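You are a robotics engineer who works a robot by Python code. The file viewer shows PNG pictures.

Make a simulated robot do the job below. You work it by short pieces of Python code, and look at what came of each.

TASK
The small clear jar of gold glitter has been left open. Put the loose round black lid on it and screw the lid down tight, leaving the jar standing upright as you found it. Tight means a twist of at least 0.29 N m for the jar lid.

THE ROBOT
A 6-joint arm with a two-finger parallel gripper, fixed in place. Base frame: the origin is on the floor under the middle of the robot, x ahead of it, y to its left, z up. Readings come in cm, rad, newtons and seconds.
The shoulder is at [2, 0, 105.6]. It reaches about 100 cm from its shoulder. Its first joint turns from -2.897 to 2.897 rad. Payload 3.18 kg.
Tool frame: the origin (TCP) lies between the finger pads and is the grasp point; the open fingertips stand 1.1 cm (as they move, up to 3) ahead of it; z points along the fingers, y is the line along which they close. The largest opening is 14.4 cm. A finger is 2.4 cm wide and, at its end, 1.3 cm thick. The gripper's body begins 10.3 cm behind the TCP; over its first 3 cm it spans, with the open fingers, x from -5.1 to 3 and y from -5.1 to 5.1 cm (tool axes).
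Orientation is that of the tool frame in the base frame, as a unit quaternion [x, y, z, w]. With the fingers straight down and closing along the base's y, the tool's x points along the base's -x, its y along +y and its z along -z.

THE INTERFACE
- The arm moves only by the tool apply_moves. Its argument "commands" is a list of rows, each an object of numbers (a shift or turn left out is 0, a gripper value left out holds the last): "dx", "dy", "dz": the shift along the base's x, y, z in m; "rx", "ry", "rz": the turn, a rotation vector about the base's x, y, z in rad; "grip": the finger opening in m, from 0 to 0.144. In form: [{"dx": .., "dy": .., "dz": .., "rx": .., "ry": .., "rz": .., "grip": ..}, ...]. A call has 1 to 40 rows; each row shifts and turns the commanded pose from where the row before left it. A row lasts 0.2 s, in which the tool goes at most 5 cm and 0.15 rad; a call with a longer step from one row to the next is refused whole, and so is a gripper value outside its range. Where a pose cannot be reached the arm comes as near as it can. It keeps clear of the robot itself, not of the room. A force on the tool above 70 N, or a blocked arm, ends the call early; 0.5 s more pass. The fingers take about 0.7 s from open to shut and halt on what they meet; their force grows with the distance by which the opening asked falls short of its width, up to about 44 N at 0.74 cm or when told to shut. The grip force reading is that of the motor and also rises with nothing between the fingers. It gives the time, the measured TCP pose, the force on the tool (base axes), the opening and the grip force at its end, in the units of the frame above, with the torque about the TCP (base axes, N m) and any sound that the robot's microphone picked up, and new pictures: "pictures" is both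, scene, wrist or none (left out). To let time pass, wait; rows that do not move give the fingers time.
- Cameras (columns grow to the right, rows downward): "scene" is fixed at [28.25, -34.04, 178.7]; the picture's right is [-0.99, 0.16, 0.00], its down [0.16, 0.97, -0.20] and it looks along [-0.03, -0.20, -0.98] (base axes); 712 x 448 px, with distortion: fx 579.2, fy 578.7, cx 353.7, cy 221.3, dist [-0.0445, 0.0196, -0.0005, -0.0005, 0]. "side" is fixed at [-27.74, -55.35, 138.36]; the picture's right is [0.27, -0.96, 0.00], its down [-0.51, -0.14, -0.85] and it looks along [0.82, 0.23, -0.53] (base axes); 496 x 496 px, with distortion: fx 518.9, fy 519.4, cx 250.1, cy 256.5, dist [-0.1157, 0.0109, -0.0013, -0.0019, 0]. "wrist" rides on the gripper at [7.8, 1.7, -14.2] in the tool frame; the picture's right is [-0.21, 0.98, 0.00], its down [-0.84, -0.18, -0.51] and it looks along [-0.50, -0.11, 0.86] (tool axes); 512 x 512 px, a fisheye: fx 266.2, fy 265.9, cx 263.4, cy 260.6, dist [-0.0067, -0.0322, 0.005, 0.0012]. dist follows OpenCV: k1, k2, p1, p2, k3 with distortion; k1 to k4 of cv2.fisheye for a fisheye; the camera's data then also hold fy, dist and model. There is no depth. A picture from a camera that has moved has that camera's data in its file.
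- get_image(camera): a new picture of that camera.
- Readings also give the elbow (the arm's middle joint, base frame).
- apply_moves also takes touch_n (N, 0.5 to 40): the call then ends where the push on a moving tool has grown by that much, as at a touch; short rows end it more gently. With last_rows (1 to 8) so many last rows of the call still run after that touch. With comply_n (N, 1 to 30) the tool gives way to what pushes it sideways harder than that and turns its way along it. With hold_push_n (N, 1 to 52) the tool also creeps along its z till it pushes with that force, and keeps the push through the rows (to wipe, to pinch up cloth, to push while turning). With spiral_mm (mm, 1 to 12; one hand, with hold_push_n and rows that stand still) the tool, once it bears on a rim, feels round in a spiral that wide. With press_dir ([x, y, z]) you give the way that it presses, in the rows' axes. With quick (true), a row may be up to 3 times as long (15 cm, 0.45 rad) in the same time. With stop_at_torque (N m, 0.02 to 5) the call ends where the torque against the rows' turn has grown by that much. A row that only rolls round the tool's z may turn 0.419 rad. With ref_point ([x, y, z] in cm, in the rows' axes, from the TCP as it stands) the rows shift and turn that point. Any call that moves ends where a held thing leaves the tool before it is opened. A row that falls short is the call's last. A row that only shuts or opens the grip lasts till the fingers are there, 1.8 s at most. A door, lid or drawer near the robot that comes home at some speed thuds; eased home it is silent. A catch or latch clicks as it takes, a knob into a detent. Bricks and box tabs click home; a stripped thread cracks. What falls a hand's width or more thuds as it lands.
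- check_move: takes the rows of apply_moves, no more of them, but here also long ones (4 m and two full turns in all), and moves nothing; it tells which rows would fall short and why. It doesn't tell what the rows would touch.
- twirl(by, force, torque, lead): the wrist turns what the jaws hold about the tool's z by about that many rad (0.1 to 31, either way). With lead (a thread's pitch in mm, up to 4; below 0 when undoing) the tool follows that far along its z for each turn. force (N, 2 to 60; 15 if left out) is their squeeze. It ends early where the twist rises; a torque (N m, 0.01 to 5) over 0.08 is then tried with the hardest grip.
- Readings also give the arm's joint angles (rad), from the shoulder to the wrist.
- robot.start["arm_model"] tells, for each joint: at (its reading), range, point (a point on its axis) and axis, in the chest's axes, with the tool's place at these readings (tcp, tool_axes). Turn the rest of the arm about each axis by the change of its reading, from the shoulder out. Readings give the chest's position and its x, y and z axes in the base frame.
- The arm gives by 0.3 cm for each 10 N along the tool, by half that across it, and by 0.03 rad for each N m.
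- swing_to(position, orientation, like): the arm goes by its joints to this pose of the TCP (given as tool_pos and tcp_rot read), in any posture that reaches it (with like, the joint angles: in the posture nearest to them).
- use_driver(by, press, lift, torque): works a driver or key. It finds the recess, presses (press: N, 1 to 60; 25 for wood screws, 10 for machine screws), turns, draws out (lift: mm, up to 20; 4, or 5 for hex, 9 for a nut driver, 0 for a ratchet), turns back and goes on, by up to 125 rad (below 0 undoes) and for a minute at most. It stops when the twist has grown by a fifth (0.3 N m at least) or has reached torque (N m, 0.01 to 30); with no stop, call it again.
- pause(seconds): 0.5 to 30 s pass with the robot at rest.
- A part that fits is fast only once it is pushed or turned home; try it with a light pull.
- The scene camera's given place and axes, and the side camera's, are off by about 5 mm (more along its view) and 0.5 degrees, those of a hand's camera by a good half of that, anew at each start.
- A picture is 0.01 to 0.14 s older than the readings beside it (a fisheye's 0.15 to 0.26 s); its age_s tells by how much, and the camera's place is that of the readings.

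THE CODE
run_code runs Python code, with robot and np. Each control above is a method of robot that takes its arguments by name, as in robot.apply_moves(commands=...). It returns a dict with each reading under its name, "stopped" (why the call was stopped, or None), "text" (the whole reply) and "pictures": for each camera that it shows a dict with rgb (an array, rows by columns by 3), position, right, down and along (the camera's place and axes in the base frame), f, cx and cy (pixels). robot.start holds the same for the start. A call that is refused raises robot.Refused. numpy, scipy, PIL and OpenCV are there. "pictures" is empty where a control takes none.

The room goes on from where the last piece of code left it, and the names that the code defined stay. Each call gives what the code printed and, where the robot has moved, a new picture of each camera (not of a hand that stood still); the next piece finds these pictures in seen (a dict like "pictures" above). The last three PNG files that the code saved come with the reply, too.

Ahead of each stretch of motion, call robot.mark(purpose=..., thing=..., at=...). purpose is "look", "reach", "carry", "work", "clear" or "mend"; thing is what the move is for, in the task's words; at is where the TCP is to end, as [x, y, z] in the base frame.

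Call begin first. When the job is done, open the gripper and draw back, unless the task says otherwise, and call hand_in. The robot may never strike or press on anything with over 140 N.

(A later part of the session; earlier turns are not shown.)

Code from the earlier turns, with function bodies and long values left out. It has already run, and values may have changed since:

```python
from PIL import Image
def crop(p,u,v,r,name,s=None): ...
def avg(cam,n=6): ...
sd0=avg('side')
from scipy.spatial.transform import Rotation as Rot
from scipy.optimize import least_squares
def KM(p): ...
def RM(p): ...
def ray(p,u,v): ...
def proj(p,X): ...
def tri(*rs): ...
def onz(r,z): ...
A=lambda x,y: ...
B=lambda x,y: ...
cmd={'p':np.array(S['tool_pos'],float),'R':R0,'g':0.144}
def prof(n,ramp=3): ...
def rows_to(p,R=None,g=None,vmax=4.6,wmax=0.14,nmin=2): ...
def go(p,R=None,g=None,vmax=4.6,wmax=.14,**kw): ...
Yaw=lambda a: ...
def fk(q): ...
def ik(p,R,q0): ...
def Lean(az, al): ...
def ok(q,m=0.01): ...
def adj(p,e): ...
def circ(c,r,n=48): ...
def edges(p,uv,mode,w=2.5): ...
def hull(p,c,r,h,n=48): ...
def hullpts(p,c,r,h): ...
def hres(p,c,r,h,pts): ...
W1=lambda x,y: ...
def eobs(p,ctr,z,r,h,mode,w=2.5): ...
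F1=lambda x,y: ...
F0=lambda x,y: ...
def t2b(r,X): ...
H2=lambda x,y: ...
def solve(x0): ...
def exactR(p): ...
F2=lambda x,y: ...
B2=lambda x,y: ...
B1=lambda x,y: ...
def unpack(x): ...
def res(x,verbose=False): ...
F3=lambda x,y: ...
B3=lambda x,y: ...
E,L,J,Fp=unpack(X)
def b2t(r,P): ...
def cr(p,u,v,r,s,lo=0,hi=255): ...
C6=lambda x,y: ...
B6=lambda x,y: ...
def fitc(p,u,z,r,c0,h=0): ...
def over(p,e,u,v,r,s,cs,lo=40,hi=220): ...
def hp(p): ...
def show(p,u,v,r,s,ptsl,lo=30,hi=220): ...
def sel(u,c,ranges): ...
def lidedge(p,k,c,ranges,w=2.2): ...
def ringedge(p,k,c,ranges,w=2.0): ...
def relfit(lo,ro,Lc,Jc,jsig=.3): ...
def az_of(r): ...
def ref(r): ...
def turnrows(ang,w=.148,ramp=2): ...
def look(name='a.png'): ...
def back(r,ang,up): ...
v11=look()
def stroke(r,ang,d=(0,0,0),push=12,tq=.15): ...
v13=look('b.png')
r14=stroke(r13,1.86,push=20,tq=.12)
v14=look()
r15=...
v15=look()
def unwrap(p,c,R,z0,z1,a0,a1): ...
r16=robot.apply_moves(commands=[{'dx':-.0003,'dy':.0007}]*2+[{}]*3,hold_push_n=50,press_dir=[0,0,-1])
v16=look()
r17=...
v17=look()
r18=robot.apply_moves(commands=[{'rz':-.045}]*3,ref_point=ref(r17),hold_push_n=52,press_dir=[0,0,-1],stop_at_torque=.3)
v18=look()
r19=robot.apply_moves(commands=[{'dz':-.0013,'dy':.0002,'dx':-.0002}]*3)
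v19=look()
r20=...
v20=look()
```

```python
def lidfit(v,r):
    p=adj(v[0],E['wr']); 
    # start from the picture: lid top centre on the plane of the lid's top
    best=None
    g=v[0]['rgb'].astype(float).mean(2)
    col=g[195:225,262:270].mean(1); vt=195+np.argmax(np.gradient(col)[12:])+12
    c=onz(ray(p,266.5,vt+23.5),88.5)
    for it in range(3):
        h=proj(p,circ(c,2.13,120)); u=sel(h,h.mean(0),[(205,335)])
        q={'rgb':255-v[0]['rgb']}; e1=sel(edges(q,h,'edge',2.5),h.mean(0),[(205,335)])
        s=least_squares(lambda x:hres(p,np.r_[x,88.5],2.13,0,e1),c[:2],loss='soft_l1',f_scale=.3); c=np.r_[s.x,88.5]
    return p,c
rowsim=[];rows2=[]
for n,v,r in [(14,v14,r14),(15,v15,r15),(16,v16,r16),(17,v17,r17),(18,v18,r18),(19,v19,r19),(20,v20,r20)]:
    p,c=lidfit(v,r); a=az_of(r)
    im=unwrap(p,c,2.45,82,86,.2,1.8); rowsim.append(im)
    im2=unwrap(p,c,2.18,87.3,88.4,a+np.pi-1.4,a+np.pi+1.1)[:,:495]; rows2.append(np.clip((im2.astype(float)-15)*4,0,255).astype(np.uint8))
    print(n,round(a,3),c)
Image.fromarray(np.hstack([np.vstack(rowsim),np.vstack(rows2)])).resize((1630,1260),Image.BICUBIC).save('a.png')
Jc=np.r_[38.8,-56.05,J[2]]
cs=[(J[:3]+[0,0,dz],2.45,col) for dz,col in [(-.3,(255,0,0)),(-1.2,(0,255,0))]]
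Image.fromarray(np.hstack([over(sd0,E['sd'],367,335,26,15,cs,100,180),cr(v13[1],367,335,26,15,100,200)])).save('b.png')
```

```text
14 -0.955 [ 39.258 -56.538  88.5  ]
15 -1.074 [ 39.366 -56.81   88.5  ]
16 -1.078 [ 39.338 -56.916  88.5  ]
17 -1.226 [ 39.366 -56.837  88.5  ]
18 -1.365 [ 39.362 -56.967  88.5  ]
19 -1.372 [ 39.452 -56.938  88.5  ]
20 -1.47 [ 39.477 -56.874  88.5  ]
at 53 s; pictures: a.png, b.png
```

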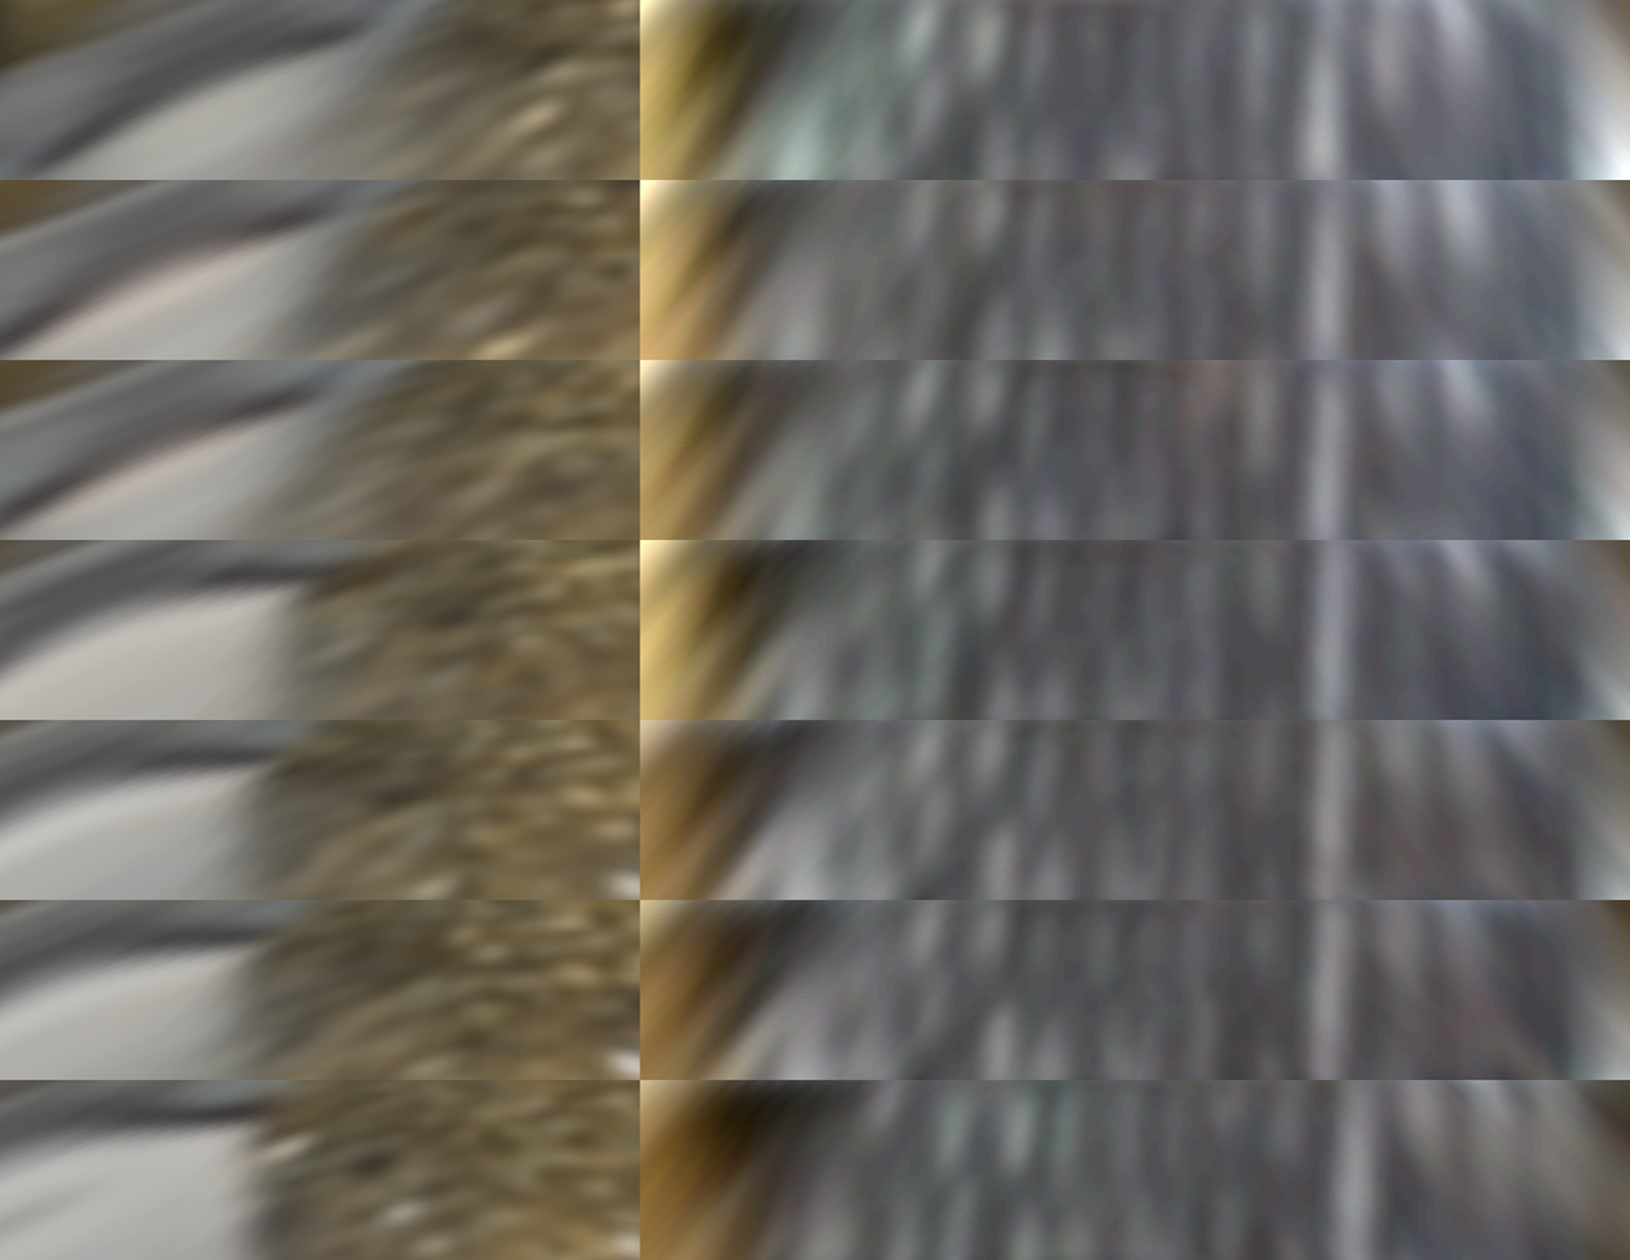

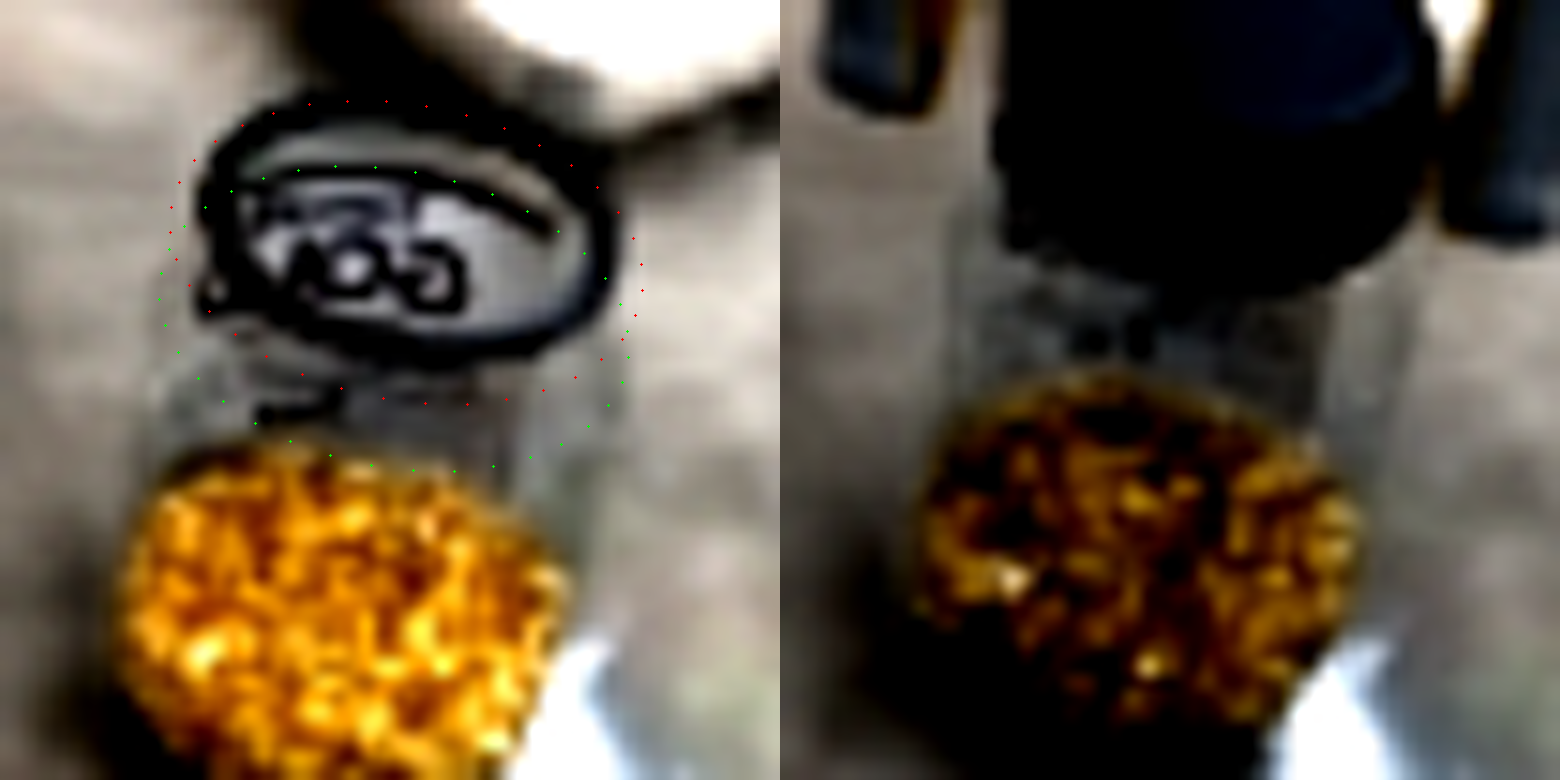

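```python
def cylang(p,u,v,c,R=2.45):
    o,d=ray(adj(p,E['sd']),u-.5,v-.5); oo=o[:2]-np.array(c)[:2]; dd=d[:2]
    t=np.roots([dd@dd,2*oo@dd,oo@oo-R*R]).max(); P=o+t*d; return np.arctan2(P[1]-c[1],P[0]-c[0]),P[2]
def gold(p):
    im=p['rgb'][325:375,340:395].astype(float); m=(im[...,0]-im[...,2]>35); ys,xs=np.nonzero(m)
    return onz(ray(adj(p,E['sd']),340+xs.mean(),325+ys.mean()),81.0)
g0=gold(sd0)
for n,p,uv in [(0,sd0,(361.0,336.3)),(11,v11[1],(341+195/9,309+205/9)),(14,v14[1],(341+(1152-936)/9,309+203/9)),(19,v19[1],(370.2,331.2))]:
    c=J[:3]+gold(p)-g0; print(n,c,cylang(p,*uv,c))
print(gold(v20[1])-g0)
```

```text
0 [ 37.582 -56.173  86.838] (np.float64(0.3227388782385475), np.float64(82.21261521196243))
11 [ 38.827 -56.2    86.838] (np.float64(0.2698534534008135), np.float64(82.16670949406875))
14 [ 38.859 -56.339  86.838] (np.float64(0.17248705615329654), np.float64(82.23341330529976))
19 [ 39.099 -56.486  86.838] (np.float64(-0.1091152392659106), np.float64(82.29150785388083))
[ 1.549 -0.415  0.   ]
at 53 s; pictures: none, as the robot has not moved
```

```python
robot.mark(purpose='carry',thing='jar of gold glitter',at=[37.5,-55.85,89.6])
fr=[0,0,.15,.3,.3,.2,.05]; dz=[.4,.45,.1,0,0,-.1,-.2]
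rows=[{'dx':-.0155*f,'dy':.0035*f,'rz':.43*f,'dz':z/100} for f,z in zip(fr,dz)]
ck=robot.check_move(commands=rows,ref_point=ref(r20)); print(ck['text'])
assert 'would fall short' not in ck['text']
r21=robot.apply_moves(commands=rows,ref_point=ref(r20),pictures='wrist'); print(r21['text'])
r22=robot.apply_moves(commands=[{'dz':-.002}]*5,touch_n=3); print(r22['text'])
v22=look()
Image.fromarray(np.hstack([cr(p,267,215,60,5,10,220) for p in (v20[0],r21['pictures']['wrist'],v22[0])])).save('b.png')
```

```text
every row is in reach
time: 55.4
tool_pos: [37.55, -55.91, 90.19]
tcp_rot: [0.493, 0.858, -0.064, 0.128]
wrist_force: [-0.7, 0.4, -0.2]
torque: [-0.02, 0.0, 0.01]
grip_width: 4.26
grip_force: 43.0
joint angles: [1.007, 0.733, 0.0, 1.464, 0.01, 0.658, 0.028]
elbow: [17.57, -24.64, 132.16]
joints allow a turn about the tool's z of: [2.967, -2.967]
chest position: [-0.02, -0.01, 105.82]
chest axes: [[1.0, 0.0, 0.0], [0.0, 1.0, 0.0], [0.0, 0.0, 1.0]]
time: 56.9
tool_pos: [37.4, -55.81, 89.58]
tcp_rot: [0.493, 0.858, -0.065, 0.128]
wrist_force: [0.4, -0.6, 0.7]
torque: [0.01, -0.03, -0.02]
grip_width: 4.26
grip_force: 42.3
joint angles: [1.007, 0.74, 0.0, 1.468, 0.009, 0.644, 0.03]
elbow: [17.53, -25.0, 132.23]
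joints allow a turn about the tool's z of: [2.967, -2.967]
chest position: [-0.02, -0.01, 105.82]
chest axes: [[1.0, 0.0, 0.0], [0.0, 1.0, 0.0], [0.0, 0.0, 1.0]]
stopped in row 5: the force on the tool changed by as much as was asked; the commanded pose now lies on the row's line, as far along as the tool got
at 57 s; pictures: scene, wrist, side, a.png, b.png
```

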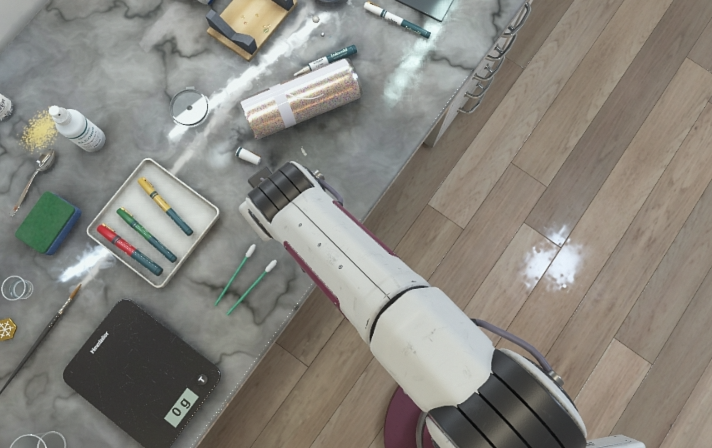

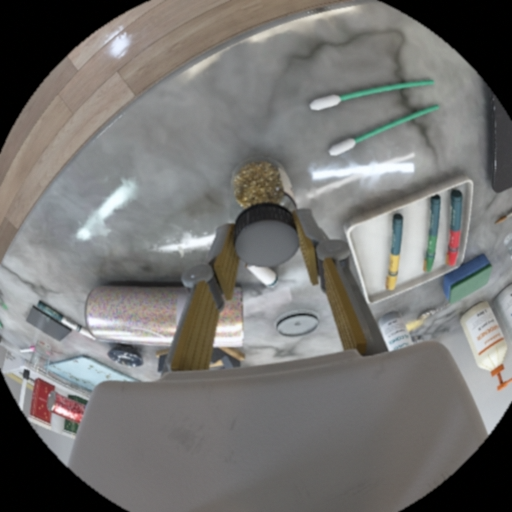

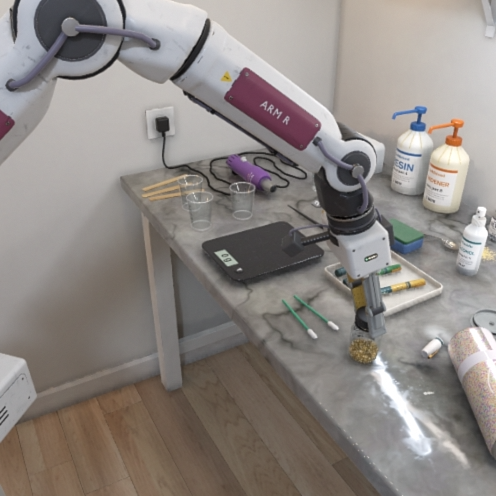

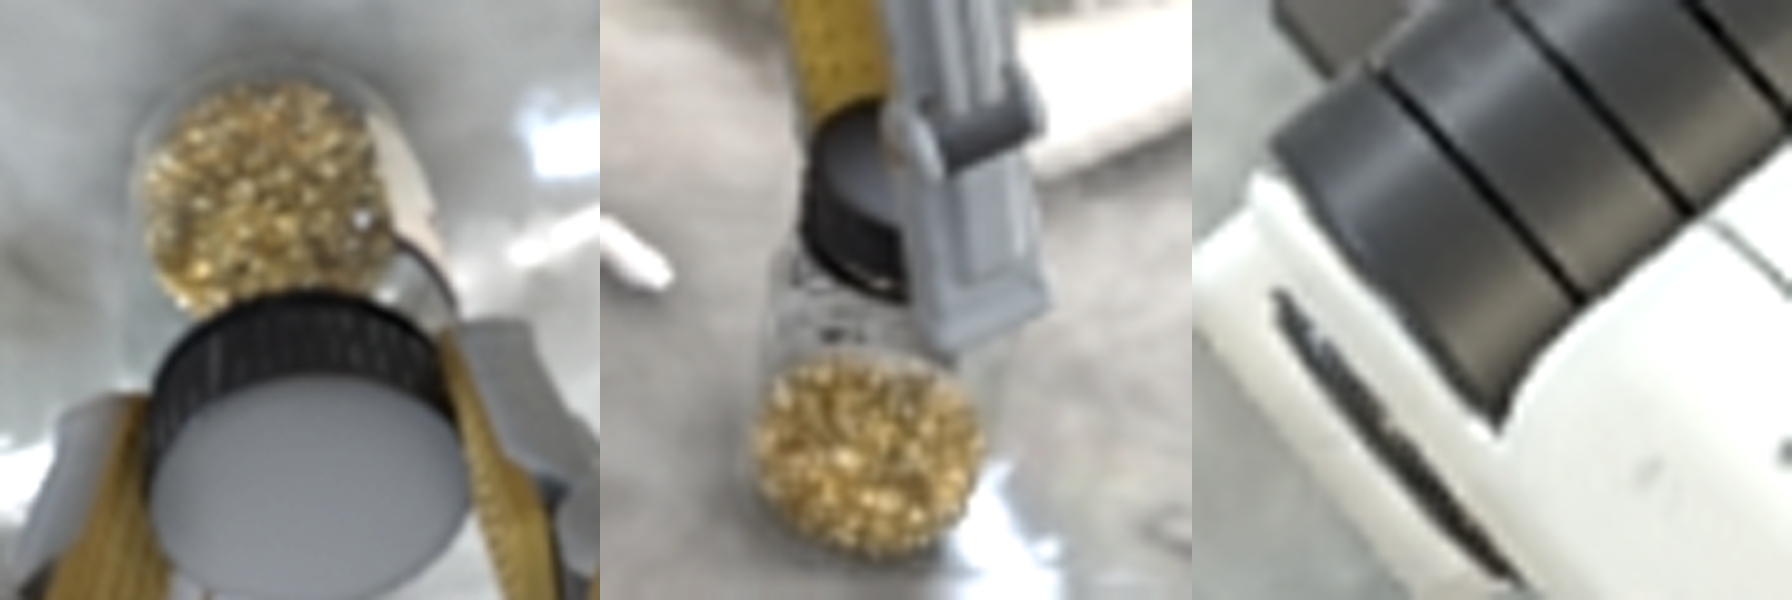

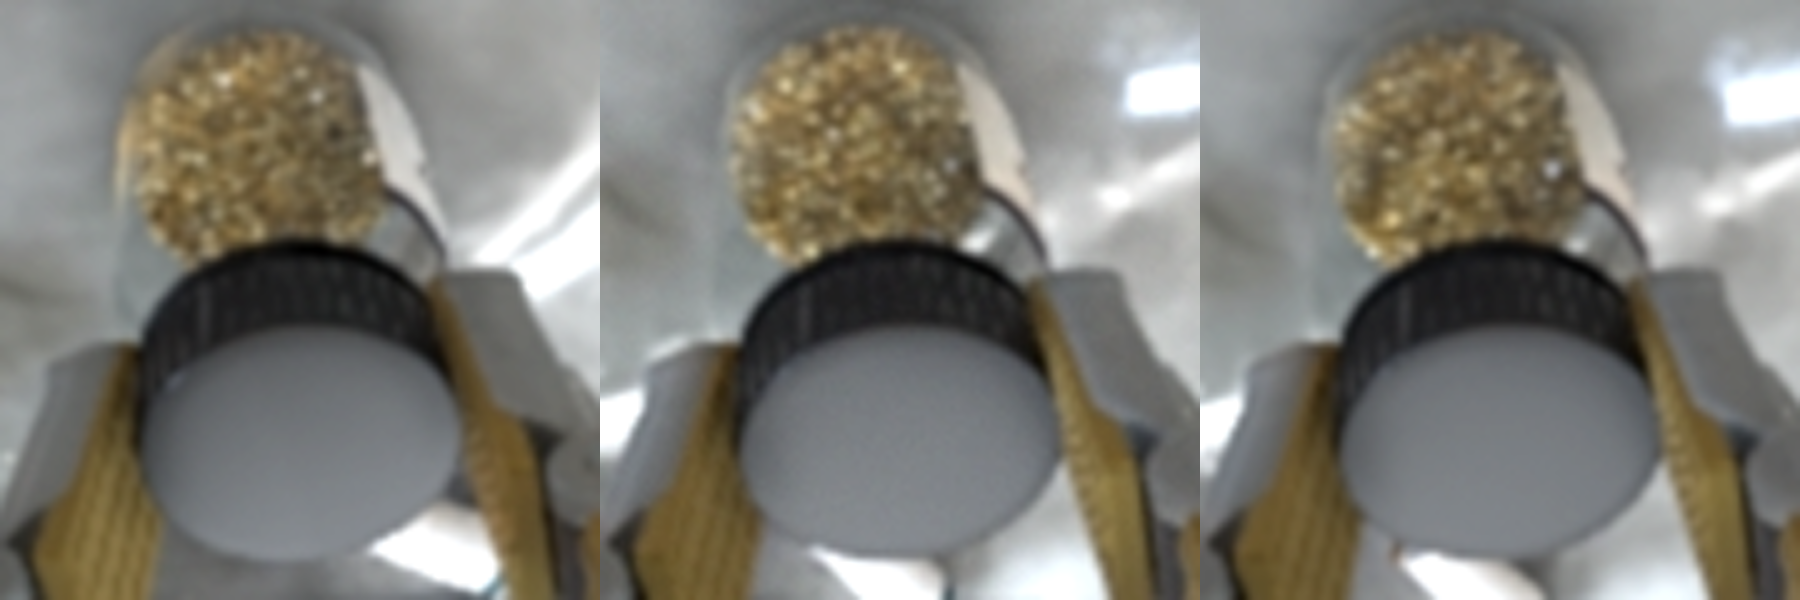

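```python
cmd['p']=np.array(r22['tool_pos']); cmd['R']=Rot.from_quat(r22['tcp_rot']); cmd['g']=.07
T=cmd['p']+np.array([-4.0,6.8,10.0])
rows=[{'grip':.07}]+rows_to(T,None,.08,vmax=3)
ck=robot.check_move(commands=rows); print(ck['text'])
assert 'would fall short' not in ck['text']
robot.mark(purpose='clear',thing='jar of gold glitter',at=T.tolist())
r23=robot.apply_moves(commands=rows); print(r23['text'])
w=avg('wrist'); s=avg('side'); c=avg('scene')
Image.fromarray(np.hstack([cr(sd0,367,335,40,8,10,220),cr(s,367,335,40,8,10,220),cr(w,268,235,40,8,10,220)])).save('a.png')
Image.fromarray(np.hstack([sd0['rgb'],s['rgb']])).resize((1736,868),Image.BICUBIC).save('b.png')
print(gold(s)-g0)
```

```text
every row is in reach
time: 59.4
tool_pos: [33.58, -48.99, 99.54]
tcp_rot: [0.493, 0.858, -0.068, 0.128]
wrist_force: [0.2, 0.0, -0.3]
torque: [-0.03, -0.04, 0.03]
grip_width: 7.91
grip_force: 0.0
joint angles: [0.997, 0.44, 0.0, 1.689, -0.005, 0.724, 0.049]
elbow: [12.6, -16.95, 139.86]
joints allow a turn about the tool's z of: [2.967, -2.967]
chest position: [-0.02, -0.01, 105.82]
chest axes: [[1.0, 0.0, 0.0], [0.0, 1.0, 0.0], [0.0, 0.0, 1.0]]
[ 0.073 -0.016  0.   ]
at 59 s; pictures: scene, wrist, side, a.png, b.png
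```

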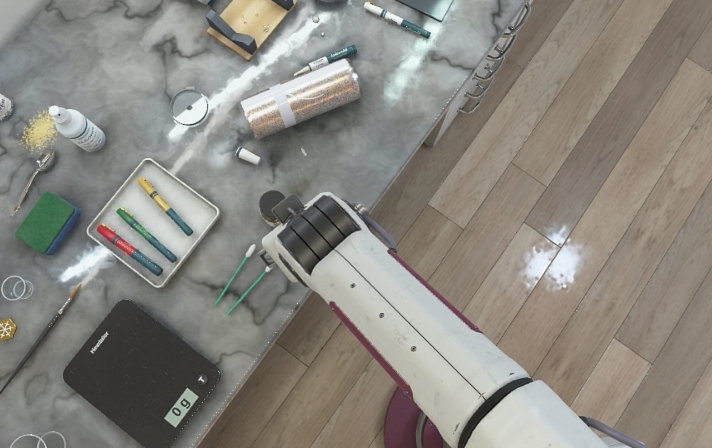

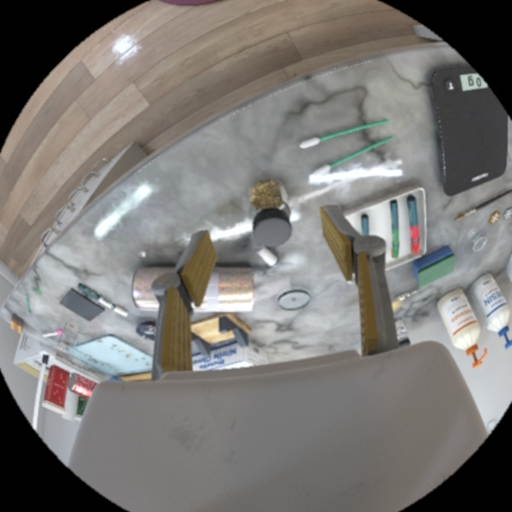

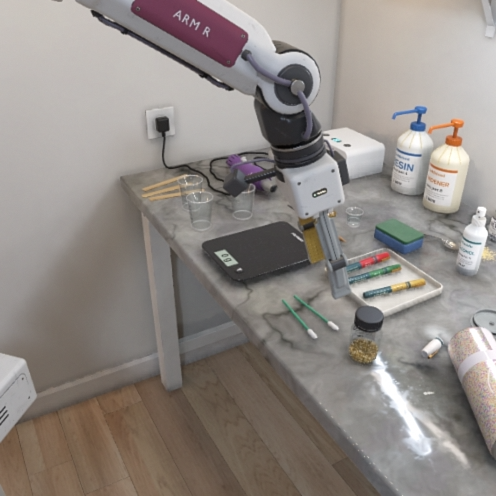

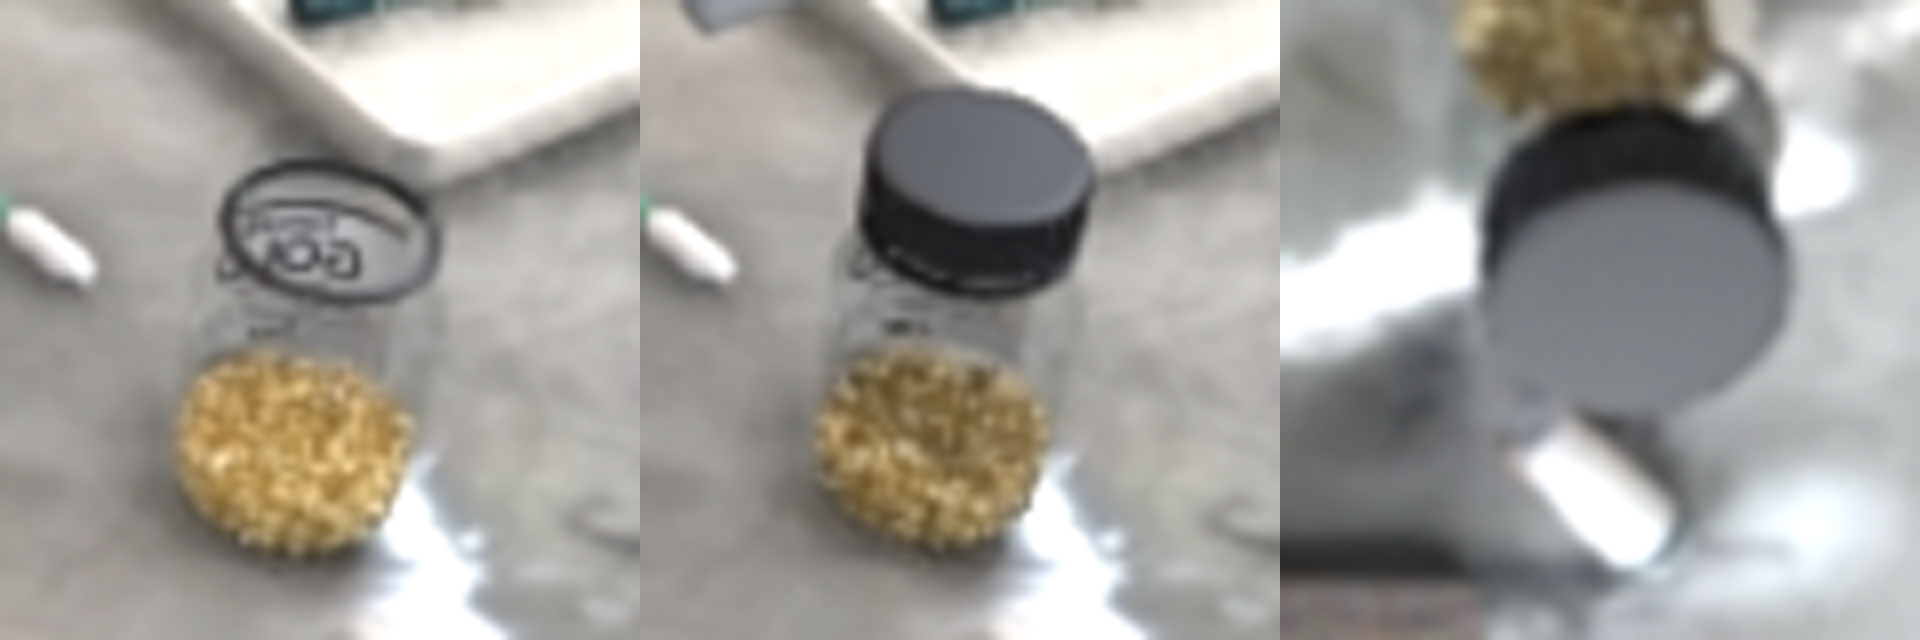

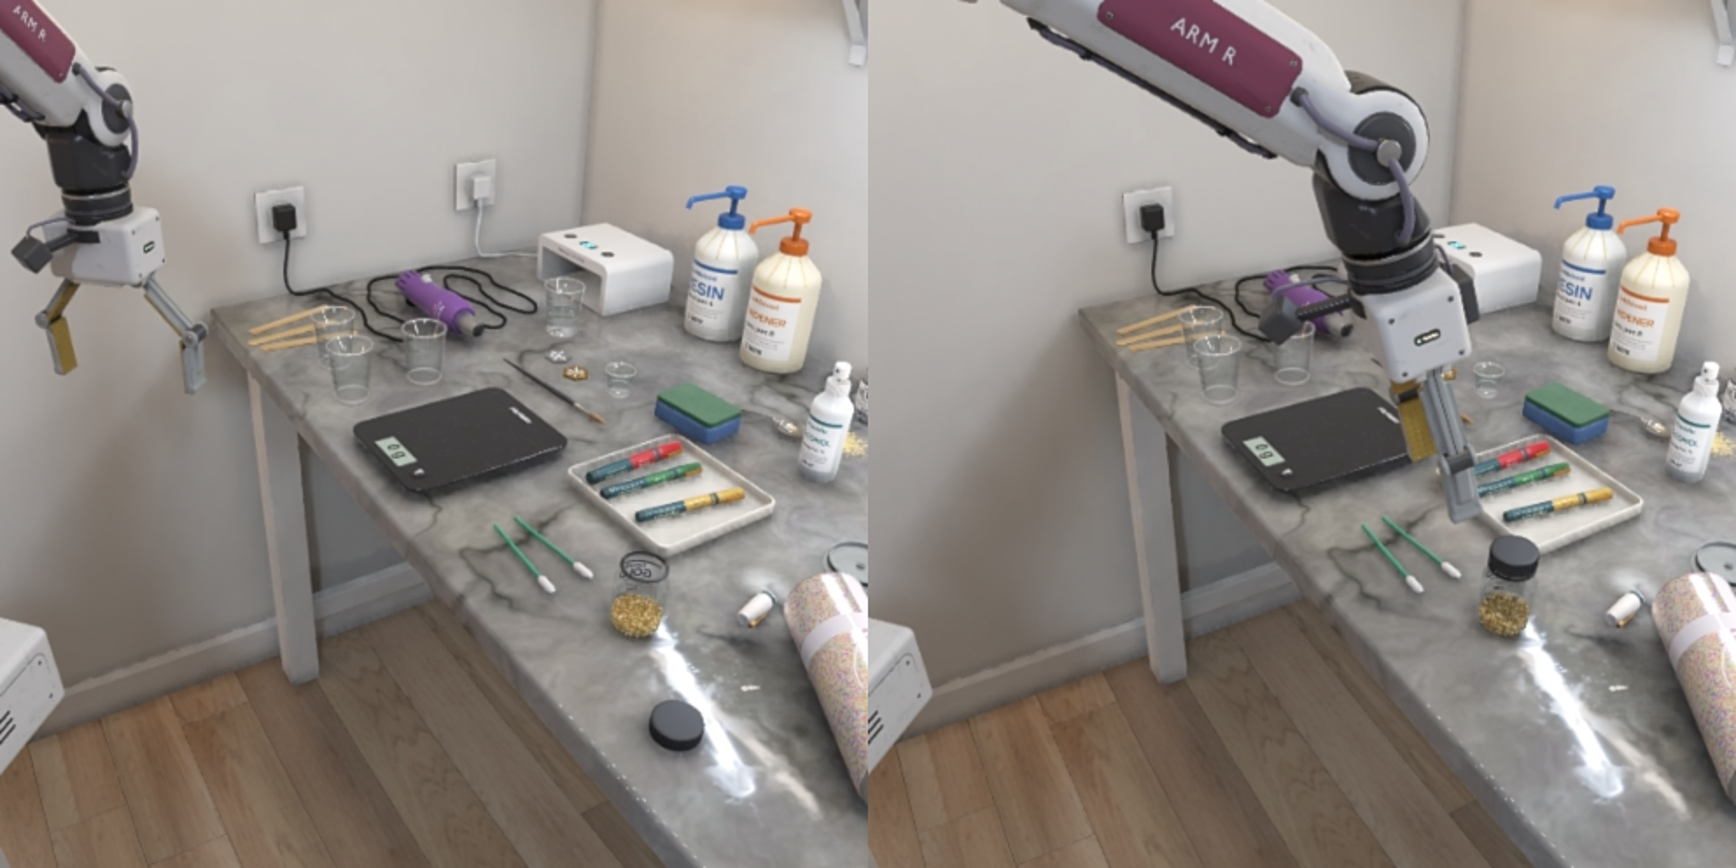

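Request:
hand_in()

```text
Handed in.
```

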